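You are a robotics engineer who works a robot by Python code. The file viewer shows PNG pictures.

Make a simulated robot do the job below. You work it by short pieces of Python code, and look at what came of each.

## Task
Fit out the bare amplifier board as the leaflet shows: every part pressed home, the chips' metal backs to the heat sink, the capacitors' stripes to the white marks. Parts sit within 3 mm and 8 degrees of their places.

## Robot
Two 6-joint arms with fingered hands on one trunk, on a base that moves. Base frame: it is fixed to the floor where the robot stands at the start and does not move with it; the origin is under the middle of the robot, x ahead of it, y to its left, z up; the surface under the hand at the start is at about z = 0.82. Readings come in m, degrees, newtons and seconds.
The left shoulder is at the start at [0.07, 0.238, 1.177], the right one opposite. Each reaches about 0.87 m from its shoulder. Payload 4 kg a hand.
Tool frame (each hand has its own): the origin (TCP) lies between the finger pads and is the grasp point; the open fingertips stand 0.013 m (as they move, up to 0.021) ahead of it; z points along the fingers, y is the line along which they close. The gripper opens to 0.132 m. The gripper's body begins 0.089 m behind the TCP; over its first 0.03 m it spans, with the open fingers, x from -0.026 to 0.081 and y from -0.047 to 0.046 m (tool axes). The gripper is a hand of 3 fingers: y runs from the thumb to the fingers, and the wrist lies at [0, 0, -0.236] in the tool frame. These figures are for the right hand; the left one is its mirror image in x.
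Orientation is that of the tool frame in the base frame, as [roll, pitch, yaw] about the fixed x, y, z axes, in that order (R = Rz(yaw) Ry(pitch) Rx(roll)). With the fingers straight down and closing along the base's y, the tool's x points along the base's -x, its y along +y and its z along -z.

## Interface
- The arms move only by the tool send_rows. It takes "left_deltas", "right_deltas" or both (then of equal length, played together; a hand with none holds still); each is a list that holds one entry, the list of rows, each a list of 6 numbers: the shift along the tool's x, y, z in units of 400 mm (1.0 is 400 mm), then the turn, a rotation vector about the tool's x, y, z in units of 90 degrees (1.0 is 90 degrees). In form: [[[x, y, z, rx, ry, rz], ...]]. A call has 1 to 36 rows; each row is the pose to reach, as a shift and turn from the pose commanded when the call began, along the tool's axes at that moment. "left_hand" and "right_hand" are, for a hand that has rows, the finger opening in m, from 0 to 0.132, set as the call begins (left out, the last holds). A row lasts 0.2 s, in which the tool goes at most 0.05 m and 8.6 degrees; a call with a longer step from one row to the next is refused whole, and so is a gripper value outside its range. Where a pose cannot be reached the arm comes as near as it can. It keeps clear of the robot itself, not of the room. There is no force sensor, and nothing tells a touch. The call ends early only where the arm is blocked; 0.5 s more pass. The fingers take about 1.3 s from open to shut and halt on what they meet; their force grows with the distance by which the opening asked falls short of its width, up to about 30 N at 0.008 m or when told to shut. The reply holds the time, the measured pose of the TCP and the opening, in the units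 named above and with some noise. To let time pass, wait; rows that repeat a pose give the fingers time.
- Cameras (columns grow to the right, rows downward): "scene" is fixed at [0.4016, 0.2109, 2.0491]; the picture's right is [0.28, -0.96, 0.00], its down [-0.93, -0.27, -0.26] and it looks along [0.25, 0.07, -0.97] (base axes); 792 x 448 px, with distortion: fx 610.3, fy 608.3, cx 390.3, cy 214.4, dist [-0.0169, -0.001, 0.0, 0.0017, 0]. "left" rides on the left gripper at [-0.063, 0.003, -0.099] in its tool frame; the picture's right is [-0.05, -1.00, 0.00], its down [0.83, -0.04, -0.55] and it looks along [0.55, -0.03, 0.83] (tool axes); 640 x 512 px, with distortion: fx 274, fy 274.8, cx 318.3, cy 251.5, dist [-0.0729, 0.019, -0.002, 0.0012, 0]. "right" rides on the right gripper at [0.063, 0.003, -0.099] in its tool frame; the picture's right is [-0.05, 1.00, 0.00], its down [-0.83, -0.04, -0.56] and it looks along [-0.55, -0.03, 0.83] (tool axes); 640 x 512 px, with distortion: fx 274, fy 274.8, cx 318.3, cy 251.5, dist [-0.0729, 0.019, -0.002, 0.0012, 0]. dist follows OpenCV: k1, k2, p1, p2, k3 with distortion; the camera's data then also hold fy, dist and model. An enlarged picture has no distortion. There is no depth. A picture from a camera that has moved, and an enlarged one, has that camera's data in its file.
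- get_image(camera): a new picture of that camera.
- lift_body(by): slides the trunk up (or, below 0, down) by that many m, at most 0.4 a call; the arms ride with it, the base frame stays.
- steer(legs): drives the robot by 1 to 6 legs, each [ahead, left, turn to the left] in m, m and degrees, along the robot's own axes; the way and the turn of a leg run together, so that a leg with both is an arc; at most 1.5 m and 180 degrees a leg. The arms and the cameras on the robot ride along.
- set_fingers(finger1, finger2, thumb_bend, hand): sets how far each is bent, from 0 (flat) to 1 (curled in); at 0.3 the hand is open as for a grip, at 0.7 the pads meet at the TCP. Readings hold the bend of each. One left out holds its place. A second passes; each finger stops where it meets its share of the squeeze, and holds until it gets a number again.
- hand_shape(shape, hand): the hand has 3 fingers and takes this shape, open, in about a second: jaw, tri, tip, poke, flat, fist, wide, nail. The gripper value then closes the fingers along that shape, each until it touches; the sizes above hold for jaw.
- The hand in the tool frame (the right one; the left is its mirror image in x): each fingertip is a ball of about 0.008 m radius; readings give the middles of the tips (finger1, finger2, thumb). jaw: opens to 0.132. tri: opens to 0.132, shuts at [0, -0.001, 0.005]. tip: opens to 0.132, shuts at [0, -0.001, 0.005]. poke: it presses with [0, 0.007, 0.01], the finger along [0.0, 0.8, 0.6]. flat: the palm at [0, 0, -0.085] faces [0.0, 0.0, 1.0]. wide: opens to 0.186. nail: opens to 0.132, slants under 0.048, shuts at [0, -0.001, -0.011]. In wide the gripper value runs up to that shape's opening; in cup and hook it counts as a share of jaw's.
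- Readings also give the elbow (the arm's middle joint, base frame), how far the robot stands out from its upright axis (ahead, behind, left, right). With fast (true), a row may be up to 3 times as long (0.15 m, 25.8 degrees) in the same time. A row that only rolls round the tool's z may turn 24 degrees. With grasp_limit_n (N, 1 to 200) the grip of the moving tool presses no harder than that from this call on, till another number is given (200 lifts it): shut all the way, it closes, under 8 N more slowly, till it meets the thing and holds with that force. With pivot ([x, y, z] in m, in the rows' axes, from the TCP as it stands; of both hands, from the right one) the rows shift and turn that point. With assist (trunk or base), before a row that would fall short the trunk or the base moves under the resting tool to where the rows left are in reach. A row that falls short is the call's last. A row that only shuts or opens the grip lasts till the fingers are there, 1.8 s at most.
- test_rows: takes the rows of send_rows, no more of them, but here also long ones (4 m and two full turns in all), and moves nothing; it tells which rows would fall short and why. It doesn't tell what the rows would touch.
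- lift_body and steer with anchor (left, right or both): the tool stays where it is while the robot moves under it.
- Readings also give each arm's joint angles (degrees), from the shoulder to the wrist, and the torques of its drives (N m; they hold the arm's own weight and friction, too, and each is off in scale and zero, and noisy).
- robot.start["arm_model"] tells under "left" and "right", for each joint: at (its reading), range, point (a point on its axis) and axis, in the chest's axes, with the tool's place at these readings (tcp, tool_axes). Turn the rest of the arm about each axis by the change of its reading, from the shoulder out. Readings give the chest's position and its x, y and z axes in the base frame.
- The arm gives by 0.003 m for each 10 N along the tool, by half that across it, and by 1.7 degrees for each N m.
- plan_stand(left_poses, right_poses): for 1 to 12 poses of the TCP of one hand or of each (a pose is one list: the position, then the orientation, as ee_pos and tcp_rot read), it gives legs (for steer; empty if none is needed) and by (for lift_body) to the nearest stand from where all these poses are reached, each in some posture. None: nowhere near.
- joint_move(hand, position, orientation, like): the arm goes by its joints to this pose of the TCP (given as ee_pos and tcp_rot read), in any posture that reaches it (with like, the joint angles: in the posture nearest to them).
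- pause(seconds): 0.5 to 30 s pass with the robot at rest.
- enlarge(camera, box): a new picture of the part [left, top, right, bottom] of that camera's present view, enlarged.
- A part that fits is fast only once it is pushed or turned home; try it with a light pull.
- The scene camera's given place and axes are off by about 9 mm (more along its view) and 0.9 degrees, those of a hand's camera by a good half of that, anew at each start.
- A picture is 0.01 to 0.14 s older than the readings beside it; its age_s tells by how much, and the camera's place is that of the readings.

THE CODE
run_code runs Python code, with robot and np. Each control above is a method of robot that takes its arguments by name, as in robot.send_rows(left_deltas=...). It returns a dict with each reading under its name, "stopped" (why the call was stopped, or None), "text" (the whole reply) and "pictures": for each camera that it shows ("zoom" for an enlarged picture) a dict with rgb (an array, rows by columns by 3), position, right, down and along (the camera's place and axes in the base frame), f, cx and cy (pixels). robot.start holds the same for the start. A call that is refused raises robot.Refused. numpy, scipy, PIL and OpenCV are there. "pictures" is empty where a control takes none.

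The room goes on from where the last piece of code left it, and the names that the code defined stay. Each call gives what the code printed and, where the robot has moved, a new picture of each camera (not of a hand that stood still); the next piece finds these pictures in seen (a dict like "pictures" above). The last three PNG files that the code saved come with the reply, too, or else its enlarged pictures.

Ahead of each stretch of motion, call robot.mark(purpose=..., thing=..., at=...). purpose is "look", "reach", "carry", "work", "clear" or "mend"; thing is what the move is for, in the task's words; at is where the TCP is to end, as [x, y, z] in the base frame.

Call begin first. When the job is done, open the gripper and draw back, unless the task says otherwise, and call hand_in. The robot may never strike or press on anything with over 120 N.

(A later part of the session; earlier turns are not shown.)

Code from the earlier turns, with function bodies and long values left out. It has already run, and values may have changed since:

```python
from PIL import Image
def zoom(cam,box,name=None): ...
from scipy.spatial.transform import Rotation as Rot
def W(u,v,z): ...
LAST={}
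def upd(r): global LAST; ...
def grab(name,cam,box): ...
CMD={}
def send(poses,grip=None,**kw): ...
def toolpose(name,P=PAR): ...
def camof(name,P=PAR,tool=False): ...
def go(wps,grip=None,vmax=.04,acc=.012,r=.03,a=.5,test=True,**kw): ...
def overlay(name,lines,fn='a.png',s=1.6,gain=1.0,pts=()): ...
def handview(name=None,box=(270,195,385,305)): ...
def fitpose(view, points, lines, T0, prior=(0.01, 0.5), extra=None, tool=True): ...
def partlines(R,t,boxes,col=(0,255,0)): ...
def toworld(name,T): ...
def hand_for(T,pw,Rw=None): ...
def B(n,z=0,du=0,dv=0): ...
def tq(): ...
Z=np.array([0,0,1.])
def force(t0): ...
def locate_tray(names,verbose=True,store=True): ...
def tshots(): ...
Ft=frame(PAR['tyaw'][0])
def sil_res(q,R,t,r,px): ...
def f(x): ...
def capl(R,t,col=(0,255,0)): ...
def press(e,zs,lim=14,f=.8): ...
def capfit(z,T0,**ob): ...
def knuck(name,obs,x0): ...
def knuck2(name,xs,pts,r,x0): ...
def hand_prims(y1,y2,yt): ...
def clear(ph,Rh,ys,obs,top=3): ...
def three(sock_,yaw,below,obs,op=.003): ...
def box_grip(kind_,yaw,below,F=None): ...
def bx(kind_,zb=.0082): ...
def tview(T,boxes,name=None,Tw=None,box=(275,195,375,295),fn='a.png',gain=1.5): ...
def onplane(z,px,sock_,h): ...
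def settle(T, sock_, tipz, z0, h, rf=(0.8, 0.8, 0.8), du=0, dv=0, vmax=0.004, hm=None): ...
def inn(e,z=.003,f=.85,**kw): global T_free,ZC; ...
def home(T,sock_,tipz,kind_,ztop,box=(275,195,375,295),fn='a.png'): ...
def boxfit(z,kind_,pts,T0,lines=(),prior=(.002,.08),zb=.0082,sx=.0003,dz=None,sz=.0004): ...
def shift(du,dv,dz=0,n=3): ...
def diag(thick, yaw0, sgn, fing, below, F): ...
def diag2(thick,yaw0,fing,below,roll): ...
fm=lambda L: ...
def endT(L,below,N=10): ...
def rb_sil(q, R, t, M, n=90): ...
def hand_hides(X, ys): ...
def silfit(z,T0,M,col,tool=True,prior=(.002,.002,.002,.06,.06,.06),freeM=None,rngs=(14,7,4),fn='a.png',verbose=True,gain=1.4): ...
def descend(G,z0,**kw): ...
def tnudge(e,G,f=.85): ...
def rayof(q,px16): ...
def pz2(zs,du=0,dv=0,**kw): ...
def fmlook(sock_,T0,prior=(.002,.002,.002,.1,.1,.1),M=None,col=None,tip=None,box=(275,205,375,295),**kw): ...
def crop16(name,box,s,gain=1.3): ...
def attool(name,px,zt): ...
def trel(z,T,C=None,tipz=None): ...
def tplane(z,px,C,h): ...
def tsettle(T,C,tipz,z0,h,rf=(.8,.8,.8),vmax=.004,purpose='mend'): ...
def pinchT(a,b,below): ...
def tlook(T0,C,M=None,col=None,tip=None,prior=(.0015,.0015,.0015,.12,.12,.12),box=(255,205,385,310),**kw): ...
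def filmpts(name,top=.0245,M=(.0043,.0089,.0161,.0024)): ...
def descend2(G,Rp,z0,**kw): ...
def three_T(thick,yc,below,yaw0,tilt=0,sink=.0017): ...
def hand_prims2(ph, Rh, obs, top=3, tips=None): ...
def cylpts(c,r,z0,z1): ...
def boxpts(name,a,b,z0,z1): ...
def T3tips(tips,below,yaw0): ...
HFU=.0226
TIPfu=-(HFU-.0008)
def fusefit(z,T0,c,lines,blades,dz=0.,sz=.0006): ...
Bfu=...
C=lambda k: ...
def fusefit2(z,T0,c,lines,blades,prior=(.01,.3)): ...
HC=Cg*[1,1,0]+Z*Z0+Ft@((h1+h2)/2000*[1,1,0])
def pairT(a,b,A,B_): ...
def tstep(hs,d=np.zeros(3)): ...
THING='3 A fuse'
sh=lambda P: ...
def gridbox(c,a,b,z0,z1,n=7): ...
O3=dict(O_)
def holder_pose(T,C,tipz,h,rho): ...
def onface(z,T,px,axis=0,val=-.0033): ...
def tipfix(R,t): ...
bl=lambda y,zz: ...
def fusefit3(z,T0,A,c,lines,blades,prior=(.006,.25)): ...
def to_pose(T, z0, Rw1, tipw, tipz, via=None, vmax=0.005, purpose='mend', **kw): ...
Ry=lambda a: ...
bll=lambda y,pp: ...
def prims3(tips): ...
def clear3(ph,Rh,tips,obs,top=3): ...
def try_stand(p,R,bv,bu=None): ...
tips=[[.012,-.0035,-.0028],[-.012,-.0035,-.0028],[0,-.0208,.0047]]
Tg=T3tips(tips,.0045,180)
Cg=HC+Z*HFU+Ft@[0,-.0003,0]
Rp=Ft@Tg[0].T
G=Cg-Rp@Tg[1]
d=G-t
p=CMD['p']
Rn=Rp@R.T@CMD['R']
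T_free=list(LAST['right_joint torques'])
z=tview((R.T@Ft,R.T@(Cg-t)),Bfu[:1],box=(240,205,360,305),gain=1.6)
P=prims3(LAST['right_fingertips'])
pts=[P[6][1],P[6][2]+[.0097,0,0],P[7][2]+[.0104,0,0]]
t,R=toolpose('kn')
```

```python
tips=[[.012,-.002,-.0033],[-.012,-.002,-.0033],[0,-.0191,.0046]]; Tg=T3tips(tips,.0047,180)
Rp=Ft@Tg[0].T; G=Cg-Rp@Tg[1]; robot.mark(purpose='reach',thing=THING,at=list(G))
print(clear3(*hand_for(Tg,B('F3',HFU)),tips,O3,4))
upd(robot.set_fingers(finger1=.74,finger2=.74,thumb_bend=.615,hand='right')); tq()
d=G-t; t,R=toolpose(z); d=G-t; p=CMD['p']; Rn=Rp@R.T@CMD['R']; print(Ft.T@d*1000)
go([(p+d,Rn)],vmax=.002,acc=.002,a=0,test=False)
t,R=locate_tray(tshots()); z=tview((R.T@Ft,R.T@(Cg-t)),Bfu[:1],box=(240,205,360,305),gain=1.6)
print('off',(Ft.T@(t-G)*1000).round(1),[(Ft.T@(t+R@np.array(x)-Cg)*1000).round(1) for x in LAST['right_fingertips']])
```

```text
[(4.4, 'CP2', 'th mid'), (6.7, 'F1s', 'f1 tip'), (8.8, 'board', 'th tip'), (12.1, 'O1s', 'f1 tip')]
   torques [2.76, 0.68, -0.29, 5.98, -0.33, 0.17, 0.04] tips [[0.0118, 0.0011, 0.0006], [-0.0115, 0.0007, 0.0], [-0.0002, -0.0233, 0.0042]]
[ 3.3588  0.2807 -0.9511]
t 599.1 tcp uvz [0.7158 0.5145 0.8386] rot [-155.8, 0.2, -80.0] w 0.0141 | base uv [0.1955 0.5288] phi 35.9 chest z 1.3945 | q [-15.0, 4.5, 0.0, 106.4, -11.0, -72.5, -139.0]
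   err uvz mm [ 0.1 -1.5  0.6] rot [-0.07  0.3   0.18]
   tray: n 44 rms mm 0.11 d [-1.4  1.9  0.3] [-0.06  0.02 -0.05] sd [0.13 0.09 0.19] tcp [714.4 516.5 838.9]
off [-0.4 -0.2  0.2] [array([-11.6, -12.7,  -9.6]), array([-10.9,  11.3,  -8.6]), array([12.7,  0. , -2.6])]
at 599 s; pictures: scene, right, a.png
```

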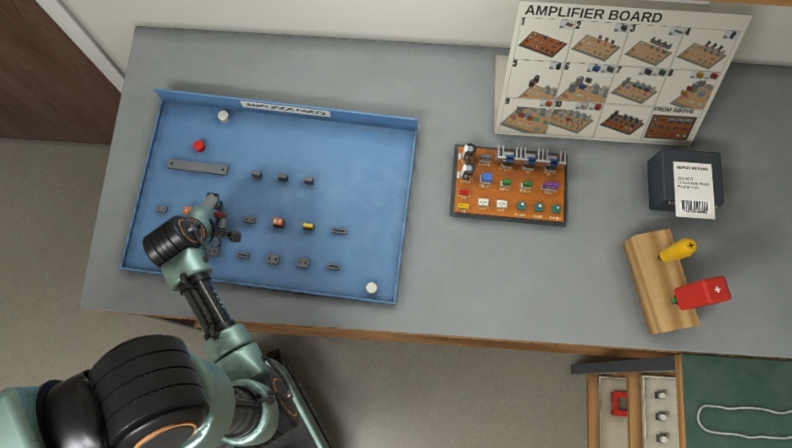

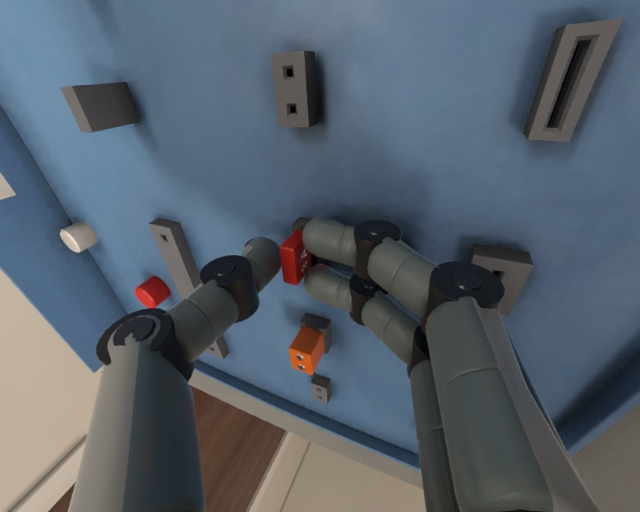

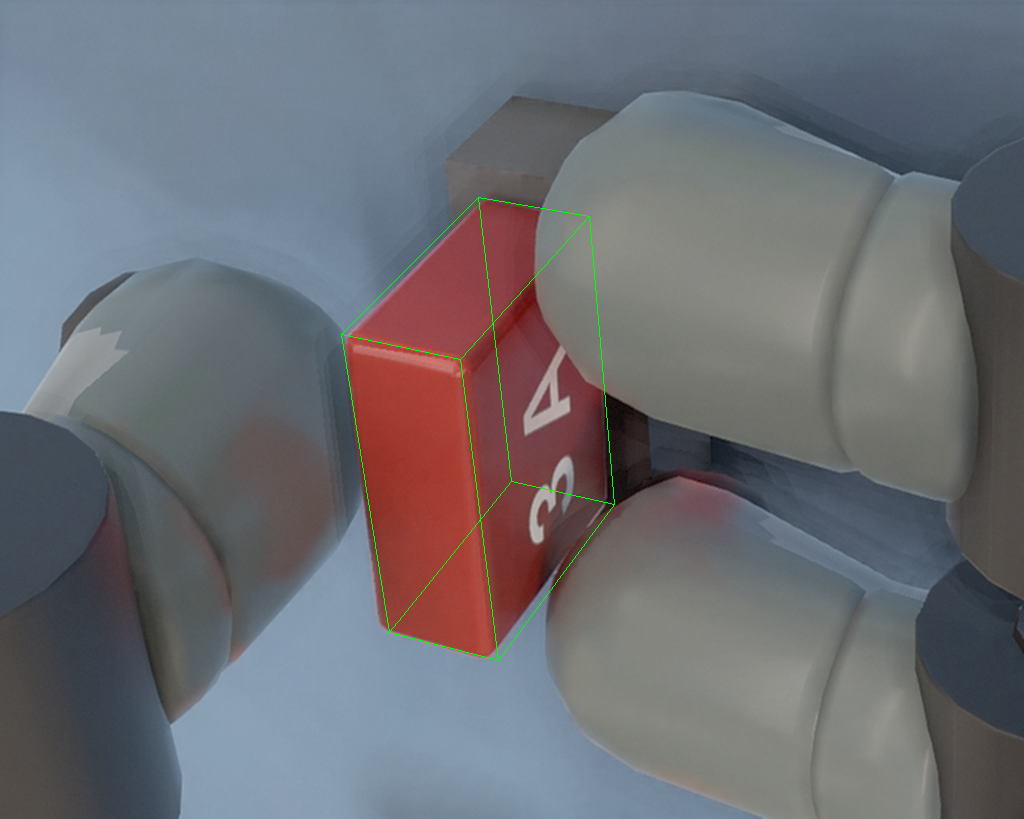

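```python
p=CMD['p'].copy(); send([(p+Ft@np.array([-1.4,.3,-.7])/1000*k/2,CMD['R']) for k in (1,2)])
upd(robot.set_fingers(finger1=.775,finger2=.775,thumb_bend=.605,hand='right')); tq()
t,R=locate_tray(tshots()); z=tview((R.T@Ft,R.T@(Cg-t)),Bfu[:1],box=(240,205,360,305),gain=1.6)
print('off',(Ft.T@(t-G)*1000).round(1),[(Ft.T@(t+R@np.array(x)-Cg)*1000).round(1) for x in LAST['right_fingertips']])
```

```text
t 600.0 tcp uvz [0.7129 0.515  0.8379] rot [-155.7, 0.2, -80.2] w 0.0123 | base uv [0.1955 0.5288] phi 35.9 chest z 1.3944 | q [-15.4, 4.1, 0.0, 106.4, -11.6, -71.9, -138.8]
   err uvz mm [-1.3 -1.3  0.6] rot [-0.08  0.2  -0.02]
   torques [4.66, 1.7, -0.27, 6.25, -0.62, 0.65, -0.01] tips [[0.0119, -0.0026, -0.0004], [-0.0114, -0.0017, -0.0018], [0.0004, -0.0213, 0.0019]]
   tray: n 45 rms mm 0.11 d [-1.5  0.6  0.3] [-0.06  0.01 -0.03] sd [0.13 0.08 0.19] tcp [713.3 516.5 838.2]
off [-1.5 -0.1 -0.5] [array([ -9.2, -12. ,  -7.6]), array([-10.6,  11.3,  -6.6]), array([ 8.8, -0.6, -1.9])]
at 601 s; pictures: scene, right, a.png
```

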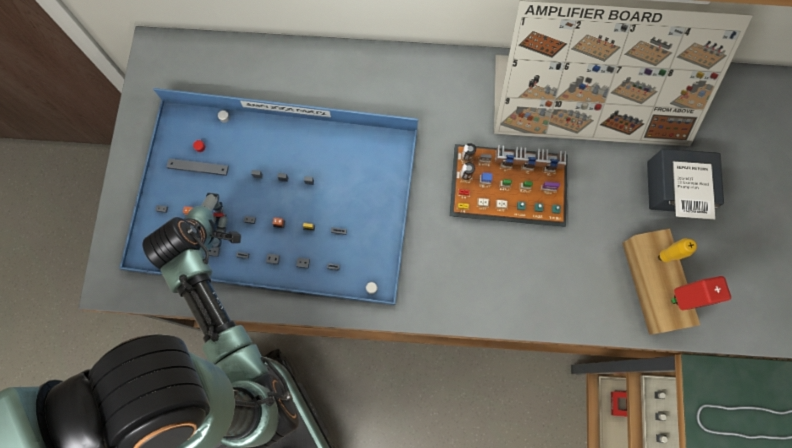

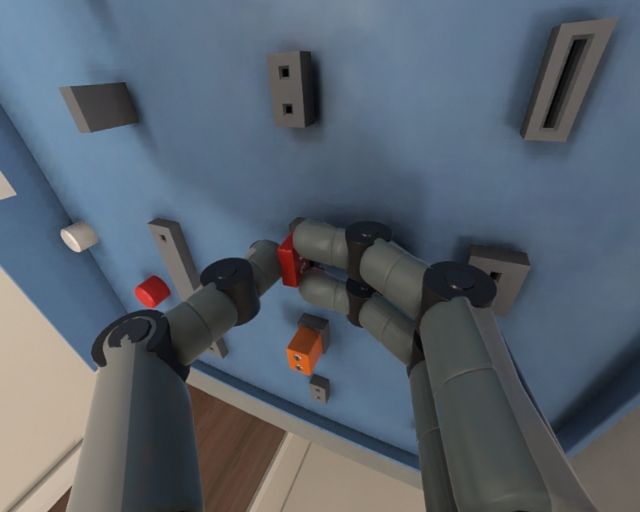

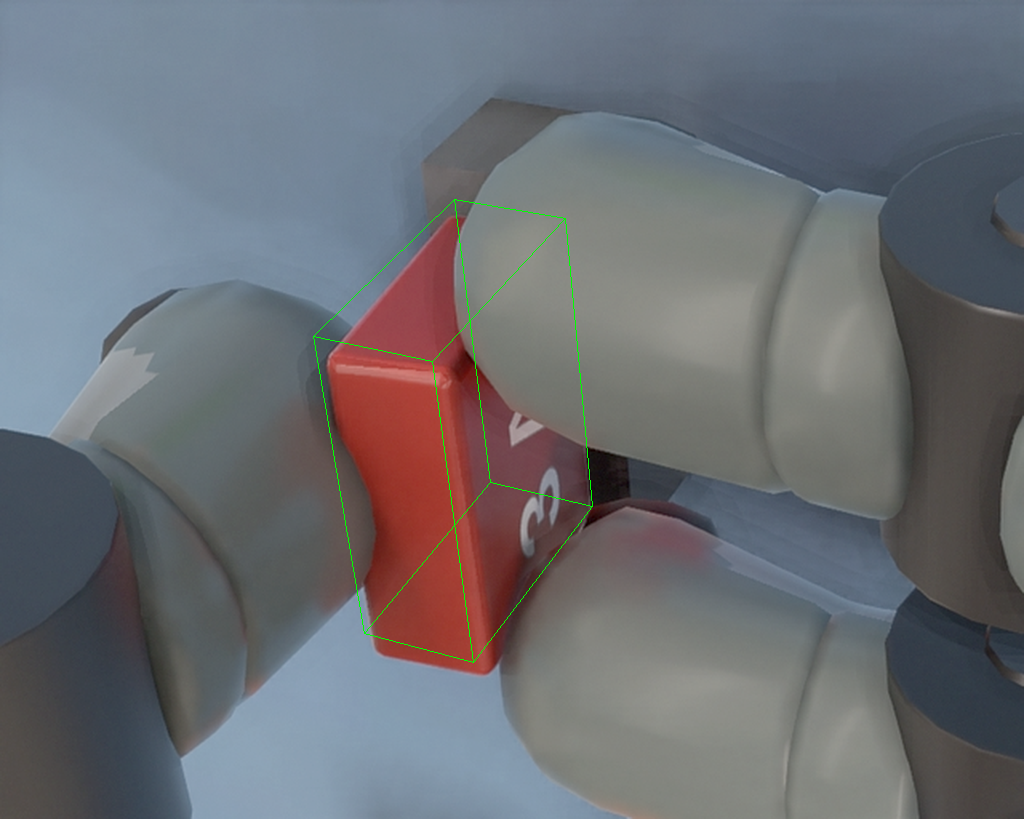

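```python
print(LAST['right_bend'],LAST['text'][-600:]); force(T_free)
T0=(R.T@Ft,R.T@(Cg+Z*.0015-t))
Tfa=fitpose(z,[(C('t+-'),(326,356)),(C('t--'),(452,375)),(C('t-+'),(493,676)),(C('t++'),(373,652)),(C('b+-'),(452,214))],[],T0,prior=(.003,.1))
print(np.degrees(Rot.from_matrix(T0[0].T@Tfa[0]).as_rotvec()).round(1),[(Tfa[0].T@(np.array(x)-Tfa[1])*1000).round(1) for x in LAST['right_fingertips']]); trel(z,Tfa,HC,TIPfu)
```

```text
[0.75, 0.76, 0.6] r_width: 0.0086
right_shape: fingers
right_bend: [0.75, 0.76, 0.6]
right_fingertips: [[0.0119, -0.0026, -0.0004], [-0.0114, -0.0017, -0.0018], [0.0004, -0.0213, 0.0019]]
right_joint angles: [-15.3, 4.2, 0.0, 106.4, -11.6, -71.9, -138.9]
right_joint torques: [4.66, 1.7, -0.27, 6.25, -0.62, 0.65, -0.01]
right_elbow: [0.2937, 0.3906, 1.0788]
trunk travel left (down, up): [-0.84, 0.1]
robot x, y, heading: [0.0882, 0.5569, 47.2]
stands out: [0.451, 0.269, 0.597, 0.356]
chest position: [0.0902, 0.5589, 1.3945]
chest axes: [[0.6766, 0.7363, -0.0006], [-0.7363, 0.6766, -0.001], [-0.0004, 0.0011, 1.0]]
   hand pushes with uvz N [ 3.  -0.1 -0.1]
res [ 0.7 -0.1 -0.3  0.1 -1.5  0.1  1.4  0.6 -0.3 -0.6 -0.2  0.4  0.3  0.8 -0.1  0. ]
t mm [ -0.9 -13.4  -3.9] sd [0.3 0.1 0.5] rot sd [0.5 0.5 0.3]
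[ 0.5 -4.5 -0. ] [array([ -8.9, -12.8,  -7. ]), array([-10.2,  10.5,  -6.1]), array([ 9.5, -1.3, -2.7])]
   tip rel holder mm [0.8 0.6 1. ] rot [ 0.5 -4.5 -0. ]
at 601 s; pictures: none, as the robot has not moved
```

```python
tips=[[.012,-.0049,-.0051],[-.012,-.0049,-.0051],[0,-.0217,.0033]]; Tg=T3tips(tips,.0045,180)
Rp=Ft@Tg[0].T; G=Cg-Rp@Tg[1]; robot.mark(purpose='reach',thing=THING,at=list(G))
print(np.degrees(np.arccos(-Rp[2,2])),clear3(*hand_for(Tg,B('F3',HFU)),tips,O3,4))
upd(robot.set_fingers(finger1=.735,finger2=.735,thumb_bend=.575,hand='right')); tq()
t,R=locate_tray(tshots()); d=G-t-Ft@[.004,0,0]; p=CMD['p']; Rn=Rp@R.T@CMD['R']; print(Ft.T@d*1000)
print([(Ft.T@(G-Ft@[.004,0,0]+Rp@np.array(x)-Cg)*1000).round(1) for x in LAST['right_fingertips']])
z=tview((R.T@Ft,R.T@(Cg-t)),Bfu[:1],box=(240,205,360,305),gain=1.6)
```

```text
26.56505117707798 [(5.7, 'CP2', 'th mid'), (6.0, 'F1s', 'f1 tip'), (9.0, 'board', 'th tip'), (12.2, 'O1s', 'f1 tip')]
   torques [1.0, -0.58, -0.3, 3.24, 0.42, -0.4, 0.06] tips [[0.0122, 0.0016, 0.0018], [-0.012, 0.0029, 0.0013], [0.0003, -0.0283, 0.0038]]
   tray: n 43 rms mm 0.11 d [-1.1  1.8 -0.2] [-0.06  0.02 -0.07] sd [0.13 0.09 0.19] tcp [715.6 516.7 841.1]
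[-6.3695 -0.0812 -5.0964]
[array([-16.1, -12.2, -13.6]), array([-17.5,  12. , -13.7]), array([11.5, -0.3, -2. ])]
at 603 s; pictures: scene, right, a.png
```

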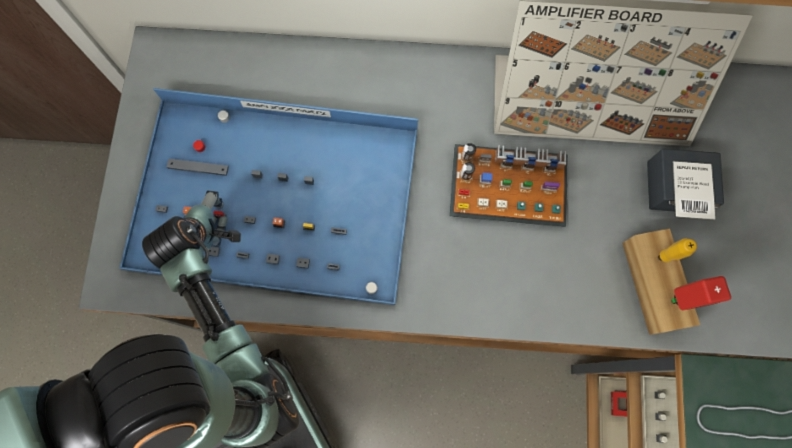

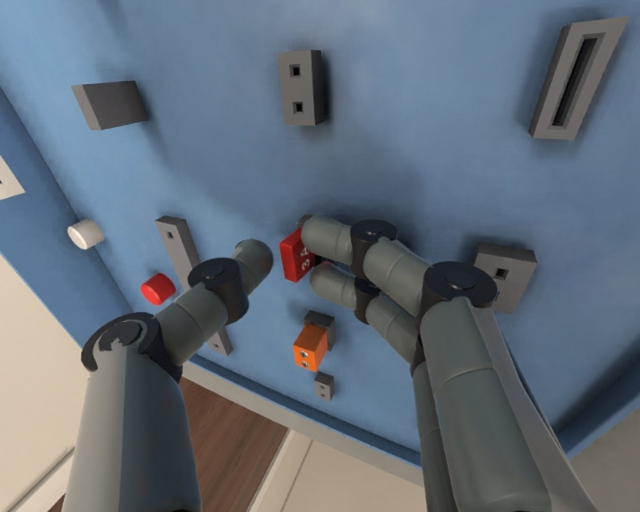

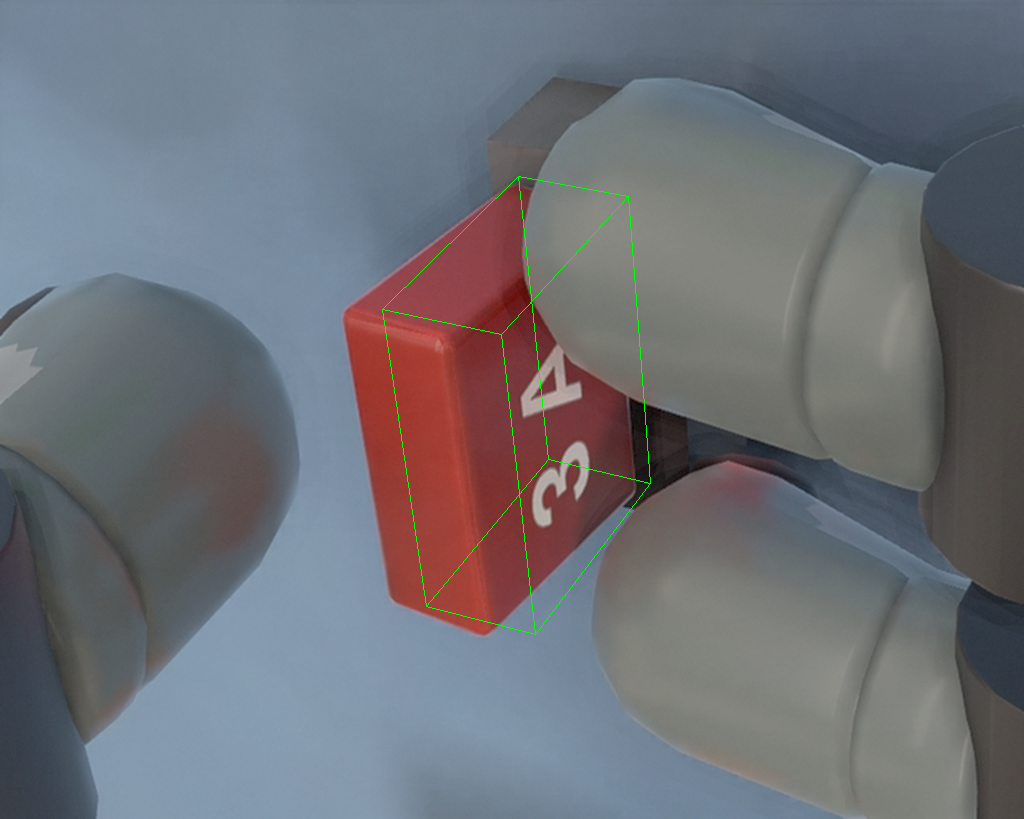

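```python
p=CMD['p'].copy(); pa=W(.7139,.5165,.8382); Rn=Rp@R.T@CMD['R']
p1=p+(G-Ft@[.004,0,0]+Z*.0025-pa); go([(p*.5+p1*.5+Z*.001,CMD['R']),(p1,Rn)],vmax=.003,acc=.002,a=0,r=.001,test=False,grasp_limit_n=13)
upd(robot.set_fingers(finger1=.78,finger2=.78,hand='right')); tq(); print(LAST['right_bend'])
t,R=locate_tray(tshots()); z=tview((R.T@Ft,R.T@(Cg-t)),Bfu[:1],box=(240,205,360,305),gain=1.6)
print('off',(Ft.T@(t-G)*1000).round(1),[(Ft.T@(t+R@np.array(x)-Cg)*1000).round(1) for x in LAST['right_fingertips']])
```

```text
t 603.5 tcp uvz [0.7105 0.5165 0.8381] rot [-154.0, 0.2, -80.0] w 0.0197 | base uv [0.1955 0.5288] phi 35.9 chest z 1.3945 | q [-16.6, 2.8, 0.0, 106.9, -13.8, -70.0, -138.8]
   err uvz mm [ 0.9 -0.1  0.6] rot [ 0.06 -0.02  0.19]
   torques [2.79, 0.41, -0.29, 6.03, -0.34, 0.22, 0.04] tips [[0.0115, -0.0051, -0.0048], [-0.0124, -0.0053, -0.005], [0.0005, -0.0302, 0.0041]]
[0.78, 0.78, 0.57]
   tray: n 56 rms mm 0.12 d [-1.3  0.8 -1.2] [-0.15  0.03 -0.06] sd [0.11 0.08 0.17] tcp [709.6 517.1 836.9]
off [-3.6  0.4  1. ] [array([-12.6, -11.1,  -3.7]), array([-12.5,  12.8,  -3.5]), array([13.8, -0.1, -0.7])]
at 604 s; pictures: scene, right, a.png
```

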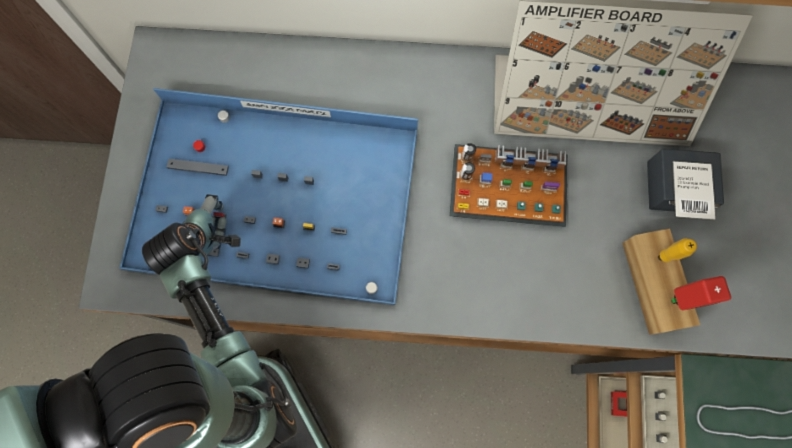

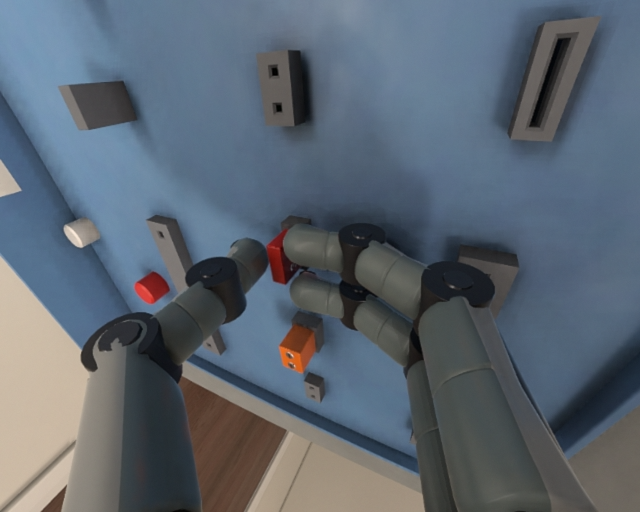

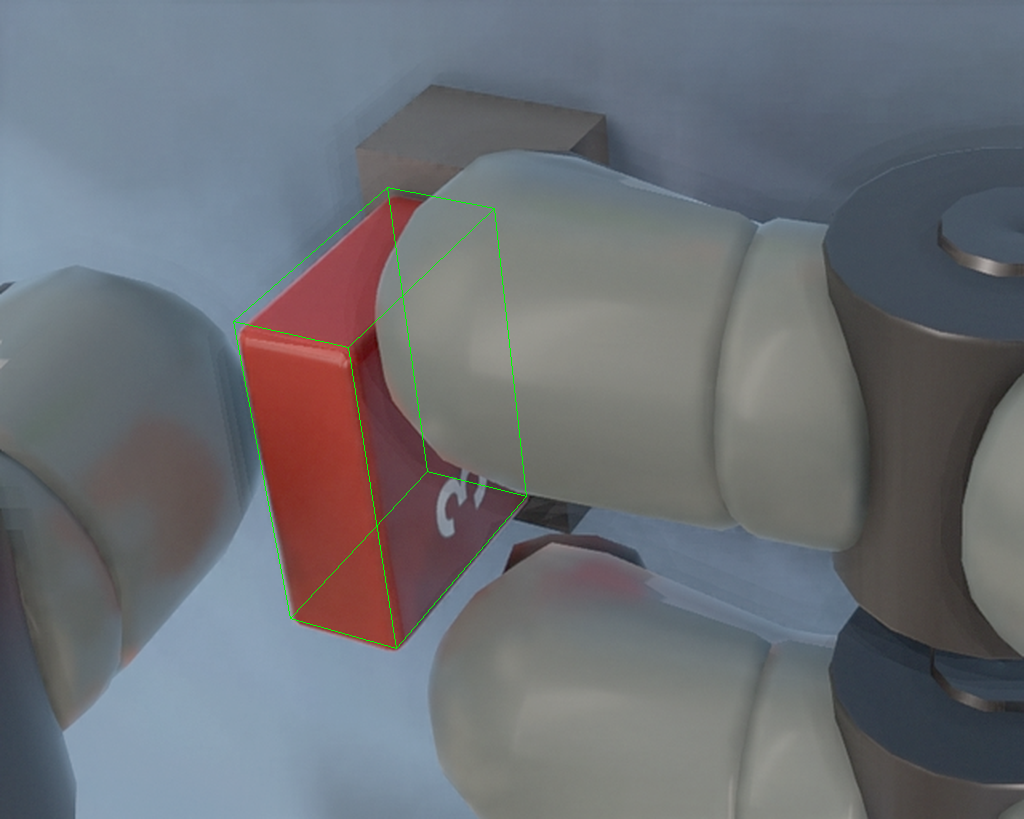

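```python
p=CMD['p'].copy(); send([(p+Ft@np.array([2.7,-.4,-.8])/1000*k/3,CMD['R']) for k in (1,2,3)])
T_free=list(LAST['right_joint torques'])
upd(robot.set_fingers(thumb_bend=.645,hand='right')); tq(); print(LAST['right_bend']); force(T_free)
t,R=locate_tray(tshots()); z=tview((R.T@Ft,R.T@(Cg-t)),Bfu[:1],box=(240,205,360,305),gain=1.6)
print('off',(Ft.T@(t-G)*1000).round(1),[(Ft.T@(t+R@np.array(x)-Cg)*1000).round(1) for x in LAST['right_fingertips']])
```

```text
t 605.4 tcp uvz [0.7112 0.5166 0.8374] rot [-154.0, 0.2, -80.0] w 0.0143 | base uv [0.1956 0.5288] phi 35.9 chest z 1.3936 | q [-16.2, 2.9, 0.0, 106.4, -13.7, -69.9, -138.8]
   err uvz mm [-1.1  0.5  0.7] rot [ 0.06 -0.02  0.19]
   torques [1.69, -0.23, -0.51, 4.85, -0.28, 0.04, 0.01] tips [[0.0126, -0.0041, -0.0038], [-0.0116, -0.004, -0.0039], [0.0006, -0.0224, 0.0053]]
[0.77, 0.77, 0.64]
   hand pushes with uvz N [ 0.1 -0.  -3.6]
   tray: n 52 rms mm 0.15 d [-1.3  0.4 -1.1] [-0.16  0.03 -0.06] sd [0.11 0.09 0.17] tcp [711.4 518.2 838.1]
off [-1.9  1.5  2.1] [array([-11.3, -11.1,  -3.9]), array([-11.5,  13.1,  -3.9]), array([ 9.1,  0.9, -4.1])]
at 607 s; pictures: scene, right, a.png
```

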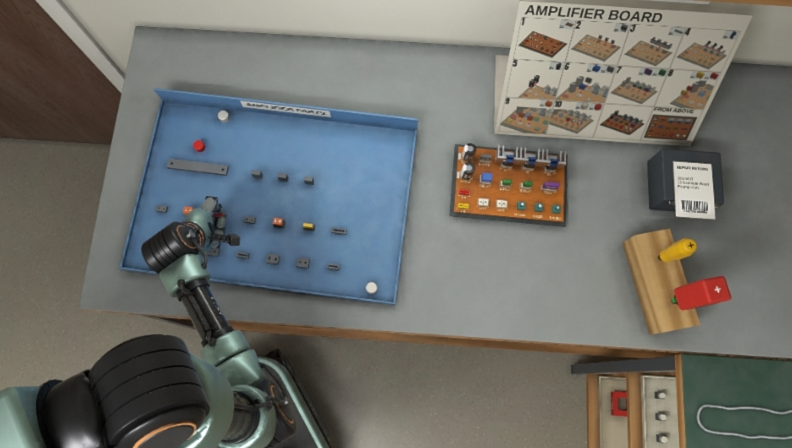

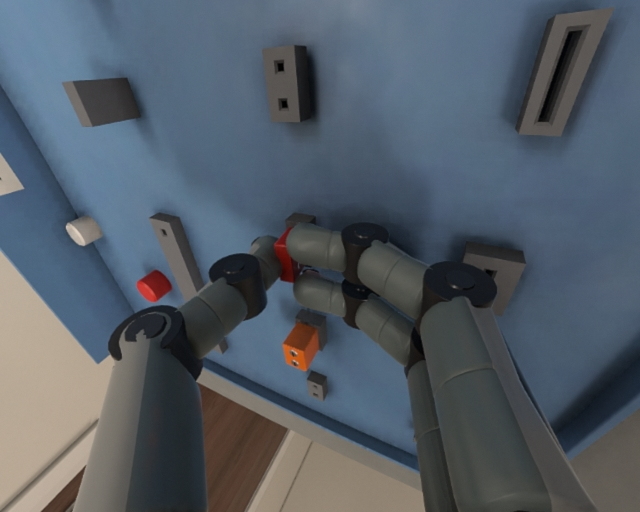

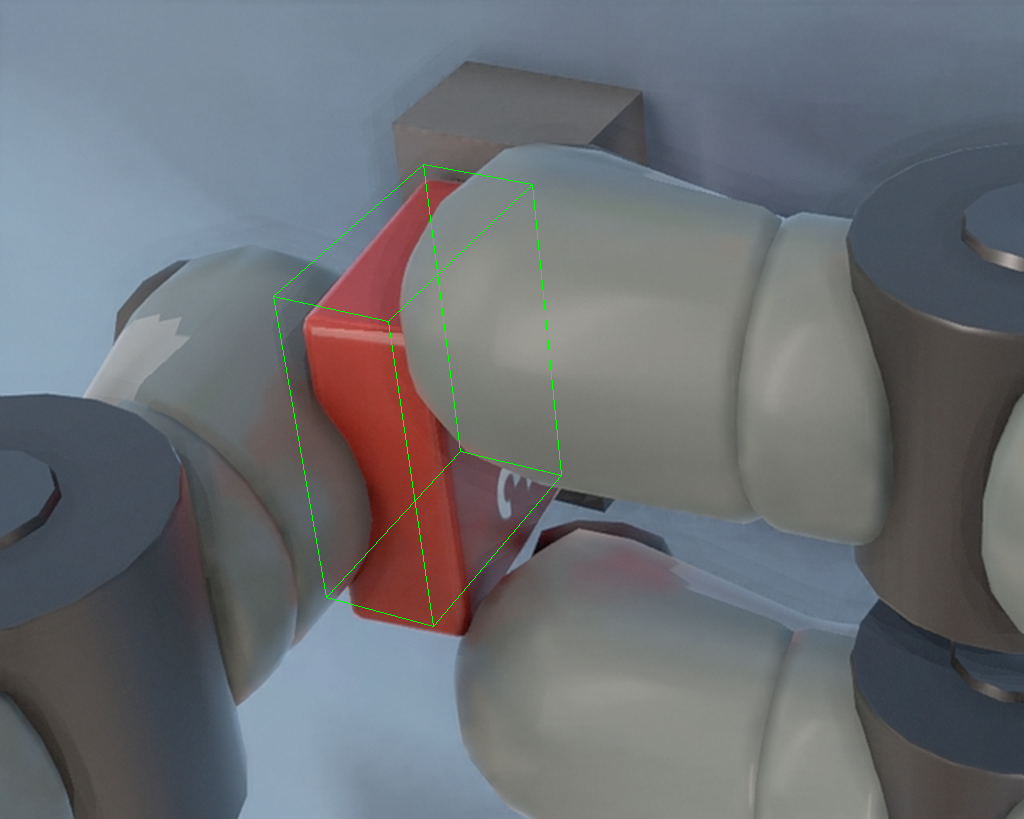

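```python
p=CMD['p'].copy(); robot.mark(purpose='carry',thing=THING,at=list(p+Z*.022))
send([(p+Ft@np.array([du,-.5,dz])/1000,CMD['R']) for du,dz in ((1.1,.3),(2.2,.8),(2.4,1.5),(2.0,3),(1.8,6),(1.8,10),(1.8,15),(1.8,19),(1.8,22))]); tq()
upd(robot.set_fingers(thumb_bend=.66,hand='right')); tq(); print(LAST['right_bend'])
t,R=locate_tray(tshots()); z=tview(Tg,Bfu,box=(255,205,345,295),gain=1.6); print(z)
```

```text
t 608.7 tcp uvz [0.7153 0.5155 0.8603] rot [-154.1, 0.2, -80.0] w 0.0079 | base uv [0.1956 0.5288] phi 35.9 chest z 1.3942 | q [-16.2, 4.0, 0.0, 110.6, -12.5, -74.1, -139.5]
   err uvz mm [ 1.2 -0.   1.6] rot [0.06 0.08 0.2 ]
   torques [3.44, -0.16, -0.35, 5.8, -0.43, 0.13, 0.02] tips [[0.0119, -0.0037, -0.0047], [-0.0117, -0.0046, -0.003], [0.0003, -0.0208, 0.0037]]
   torques [2.88, 0.31, -0.38, 6.12, -0.37, 0.21, 0.05] tips [[0.012, -0.0028, -0.0042], [-0.0131, -0.0034, -0.0024], [0.0002, -0.0204, 0.0059]]
[0.77, 0.76, 0.65]
   tray: n 54 rms mm 0.12 d [-1.8  1.5 -0.5] [-0.12  0.01  0.02] sd [0.12 0.12 0.19] tcp [713.4 517.4 859.5]
r276_z
at 610 s; pictures: scene, right, a.png
```

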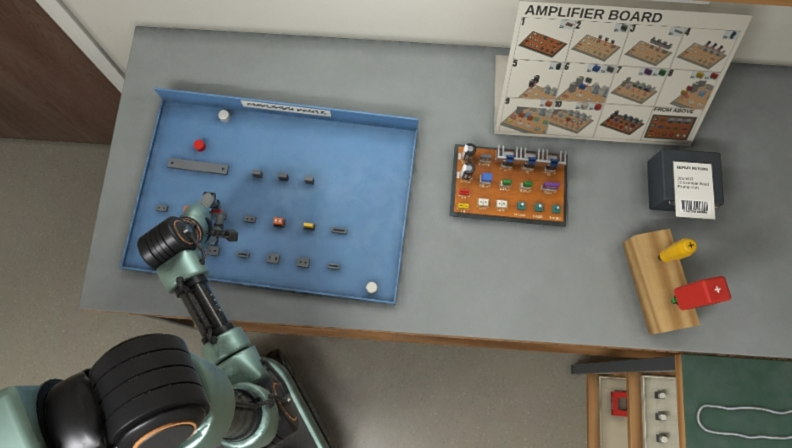

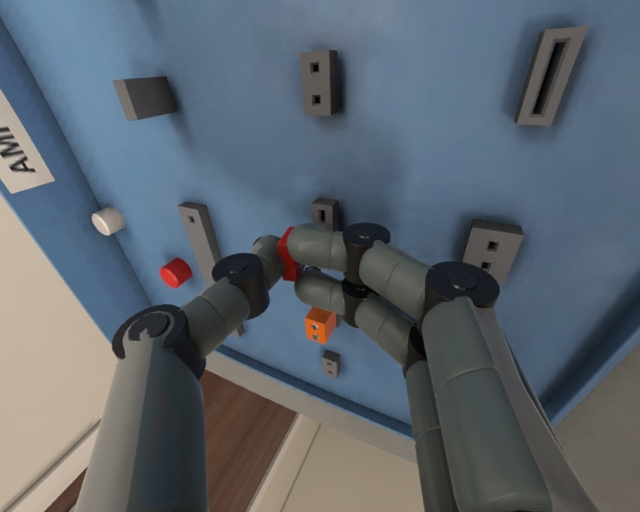

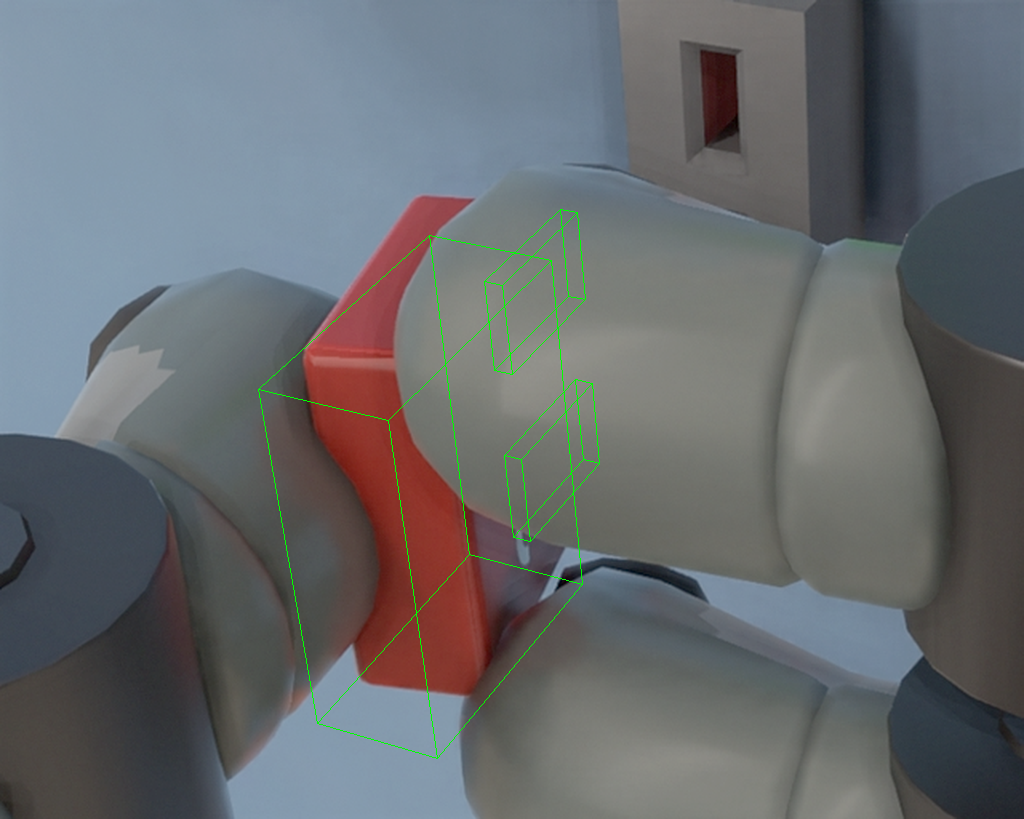

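```python
def fit3(z,T0,c,lines,prior=(.003,.2),h=.0063):
    def ex(R,t):
        tp=[R.T@(np.array(x)-t) for x in LAST['right_fingertips']]
        return [((tp[0][0]+tp[1][0])/2+tp[2][0]-.0005)/.0012]
    T=fitpose(z,[(C(k),px) for k,px in c.items()],[(C(k1),C(k2),px) for k1,k2,pp in lines for px in pp],T0,prior=prior,extra=ex)
    print('turn',np.degrees(Rot.from_matrix(T0[0].T@T[0]).as_rotvec()).round(1),[(T[0].T@(np.array(x)-T[1])*1000).round(1) for x in LAST['right_fingertips']]); return T
Tfb=fit3(z,Tg,{'t+-':(301,348),'t++':(359,684),'b+-':(416,193)},[('t+-','t--',[(390,356)]),('b+-','b--',[(470,198)]),('t--','t-+',[(468,520),(486,655)]),('t++','t-+',[(465,696)]),('t-+','b-+',[(545,592),(563,549)])])
overlay(z,partlines(*toworld(z,Tfb),Bfu),'a.png',gain=1.6)
for tz in (.003,.0008): ph,Rh=hand_for(Tfb,B('F3',tz-TIPfu)); print(np.degrees(np.arccos(-Rh[2,2])).round(1),clear3(ph,Rh,LAST['right_fingertips'],O3,4))
```

```text
res [ 0.9  0.2  0.4  0.2 -0.6 -0.1  0.2  0.8 -0.5 -0.5 -0.4  0.4 -0.9  0.2  0.7  0.9  1.  -0.1 -0.  -1.4]
t mm [  0.6 -13.3  -2.2] sd [0.2 0.1 0.4] rot sd [0.4 0.4 0.3]
turn [  0.4 -11.8   0.6] [array([-10.7, -11.3,  -0.6]), array([-9.5, 13.8, -2.4]), array([ 9. ,  0.3, -6. ])]
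14.8 [(-0.1, 'CP2', 'th mid'), (9.8, 'board', 'th tip'), (12.6, 'F1s', 'f2 tip'), (16.2, 'O1s', 'f1 tip')]
14.8 [(-0.8, 'CP2', 'th mid'), (7.6, 'board', 'th tip'), (10.7, 'F1s', 'f2 tip'), (14.9, 'O1s', 'f1 tip')]
at 610 s; pictures: a.png
```

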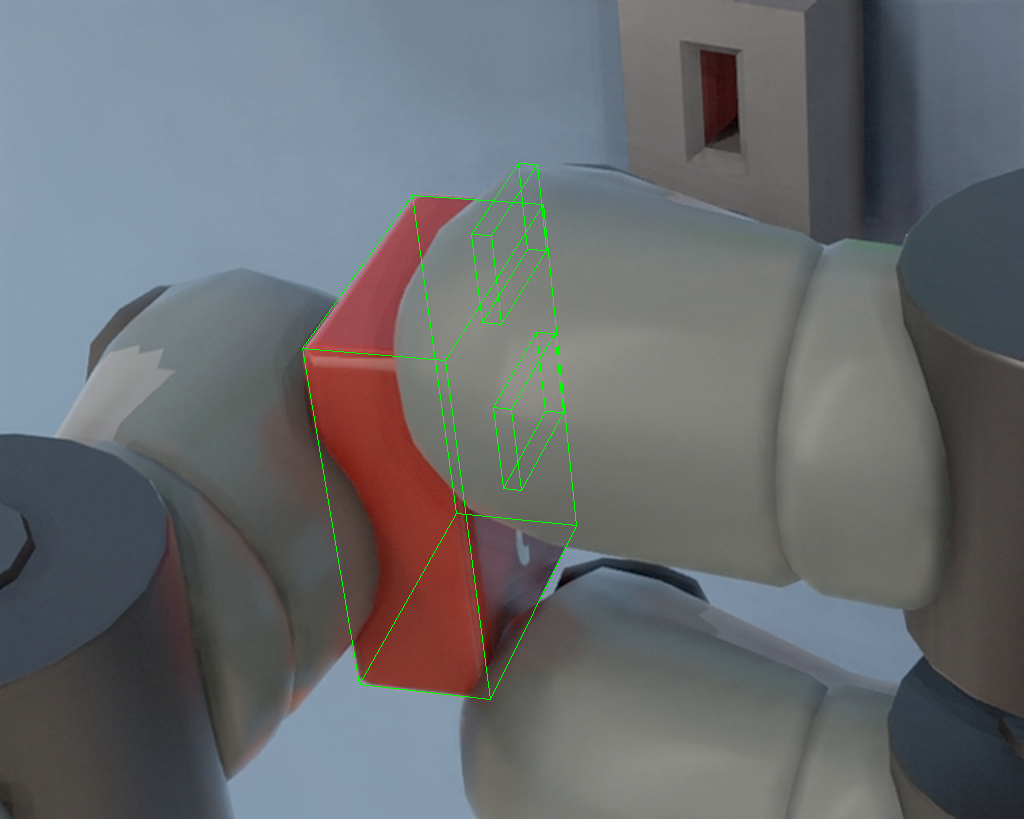

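```python
upd(robot.set_fingers(finger1=.787,finger2=.789,thumb_bend=.65,hand='right')); tq(); print(LAST['right_bend'])
z=tview(Tfb,Bfu,name=handview(),box=(255,205,345,295),gain=1.6); print(z)
```

```text
torques [2.76, 0.45, -0.33, 5.94, -0.33, 0.21, 0.05] tips [[0.012, -0.0028, -0.0042], [-0.0125, -0.0008, -0.003], [-0.0003, -0.0188, 0.0052]]
[0.76, 0.76, 0.65]
r277_z
at 611 s; pictures: scene, a.png
```

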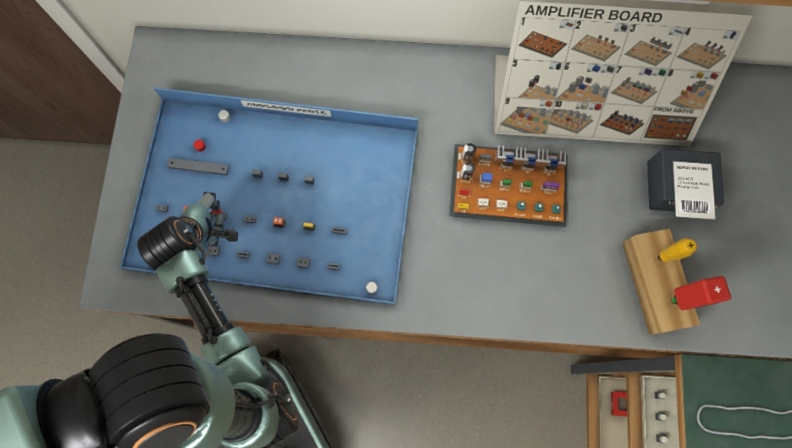

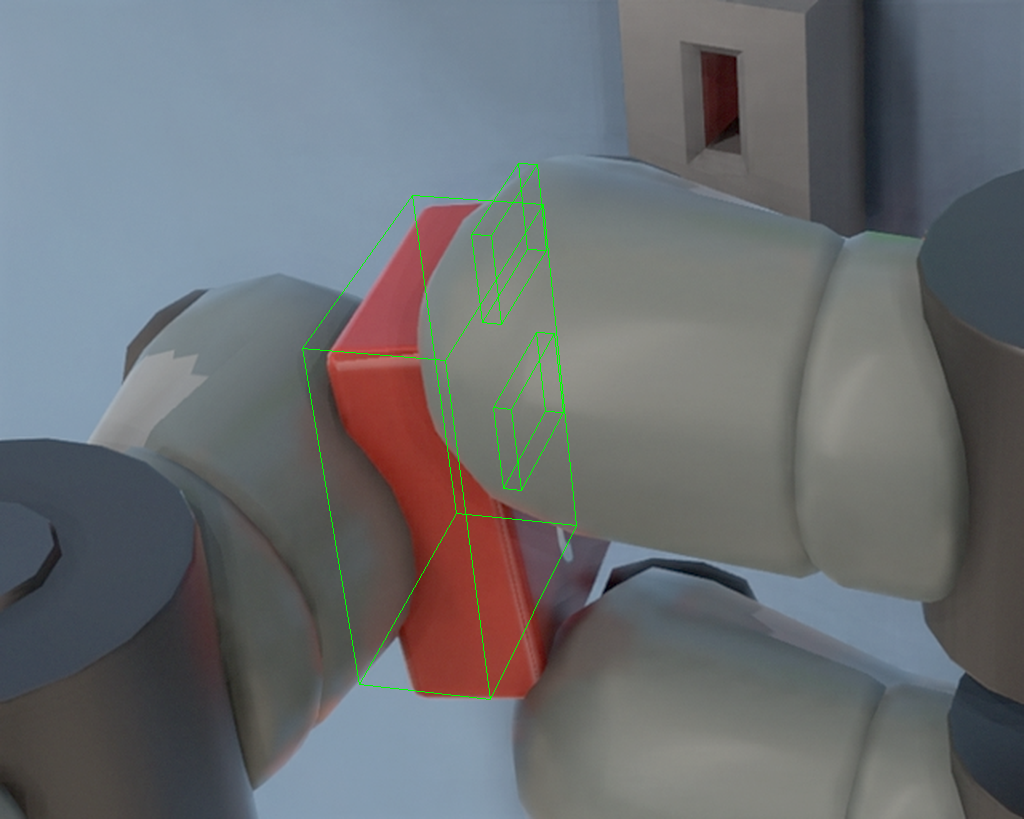

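```python
upd(robot.set_fingers(finger1=.788,finger2=.79,thumb_bend=.628,hand='right')); tq(); print(LAST['right_bend'])
z=tview(Tfb,Bfu,name=handview(),box=(255,205,345,295),gain=1.6); print(z)
```

```text
torques [2.93, 0.19, -0.33, 6.05, -0.33, 0.17, 0.06] tips [[0.0125, -0.0038, -0.0035], [-0.0119, -0.0018, -0.0037], [0.0003, -0.0223, 0.0049]]
[0.77, 0.77, 0.63]
r278_z
at 613 s; pictures: scene, a.png
```

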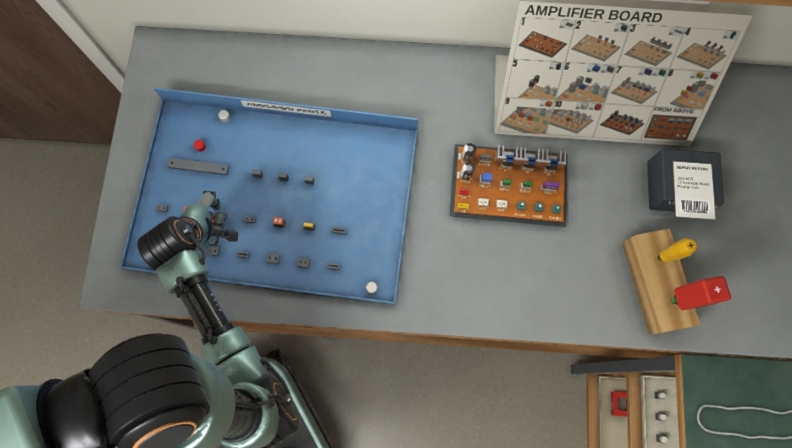

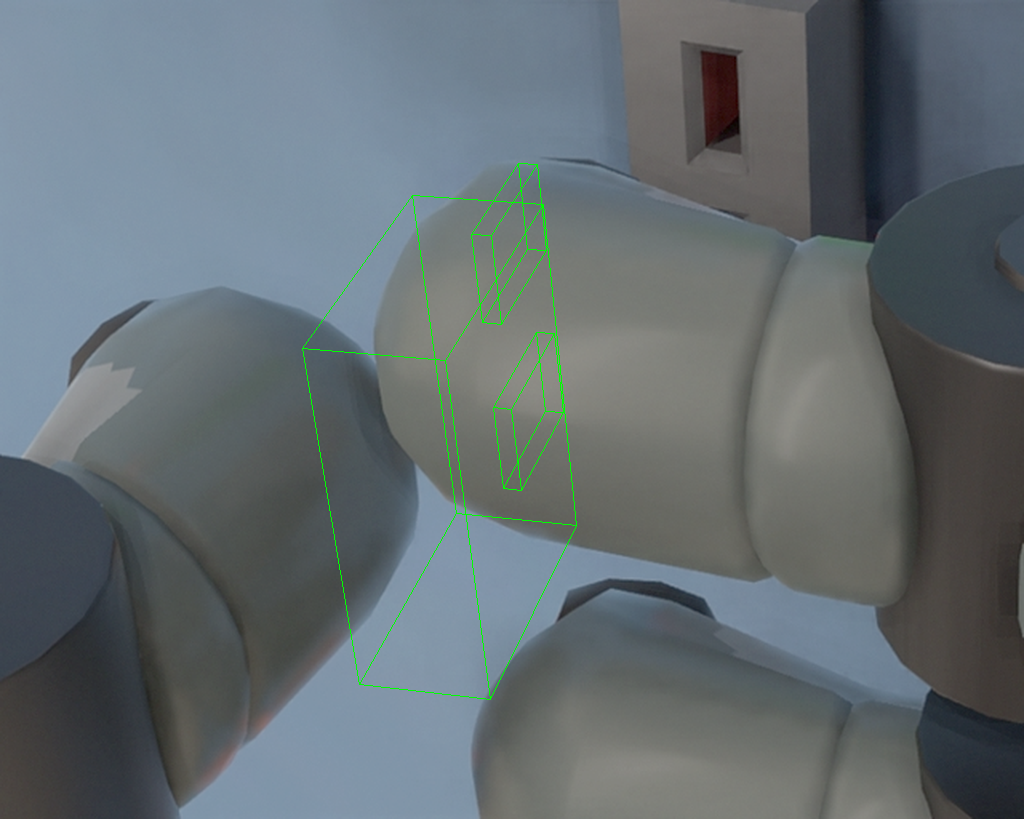

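```python
r=robot.get_image(camera='right'); Image.fromarray(r['pictures']['right']['rgb']).resize((1280,1024),Image.LANCZOS).save('a.png')
p=zoom('scene',[170,180,290,250]); Image.fromarray(p['rgb']).save('b.png')
grab('zz','right',[270,170,410,300]); overlay('zz',[],'c.png',gain=1.6)
```

```text
at 613 s; pictures: a.png, b.png, c.png
```

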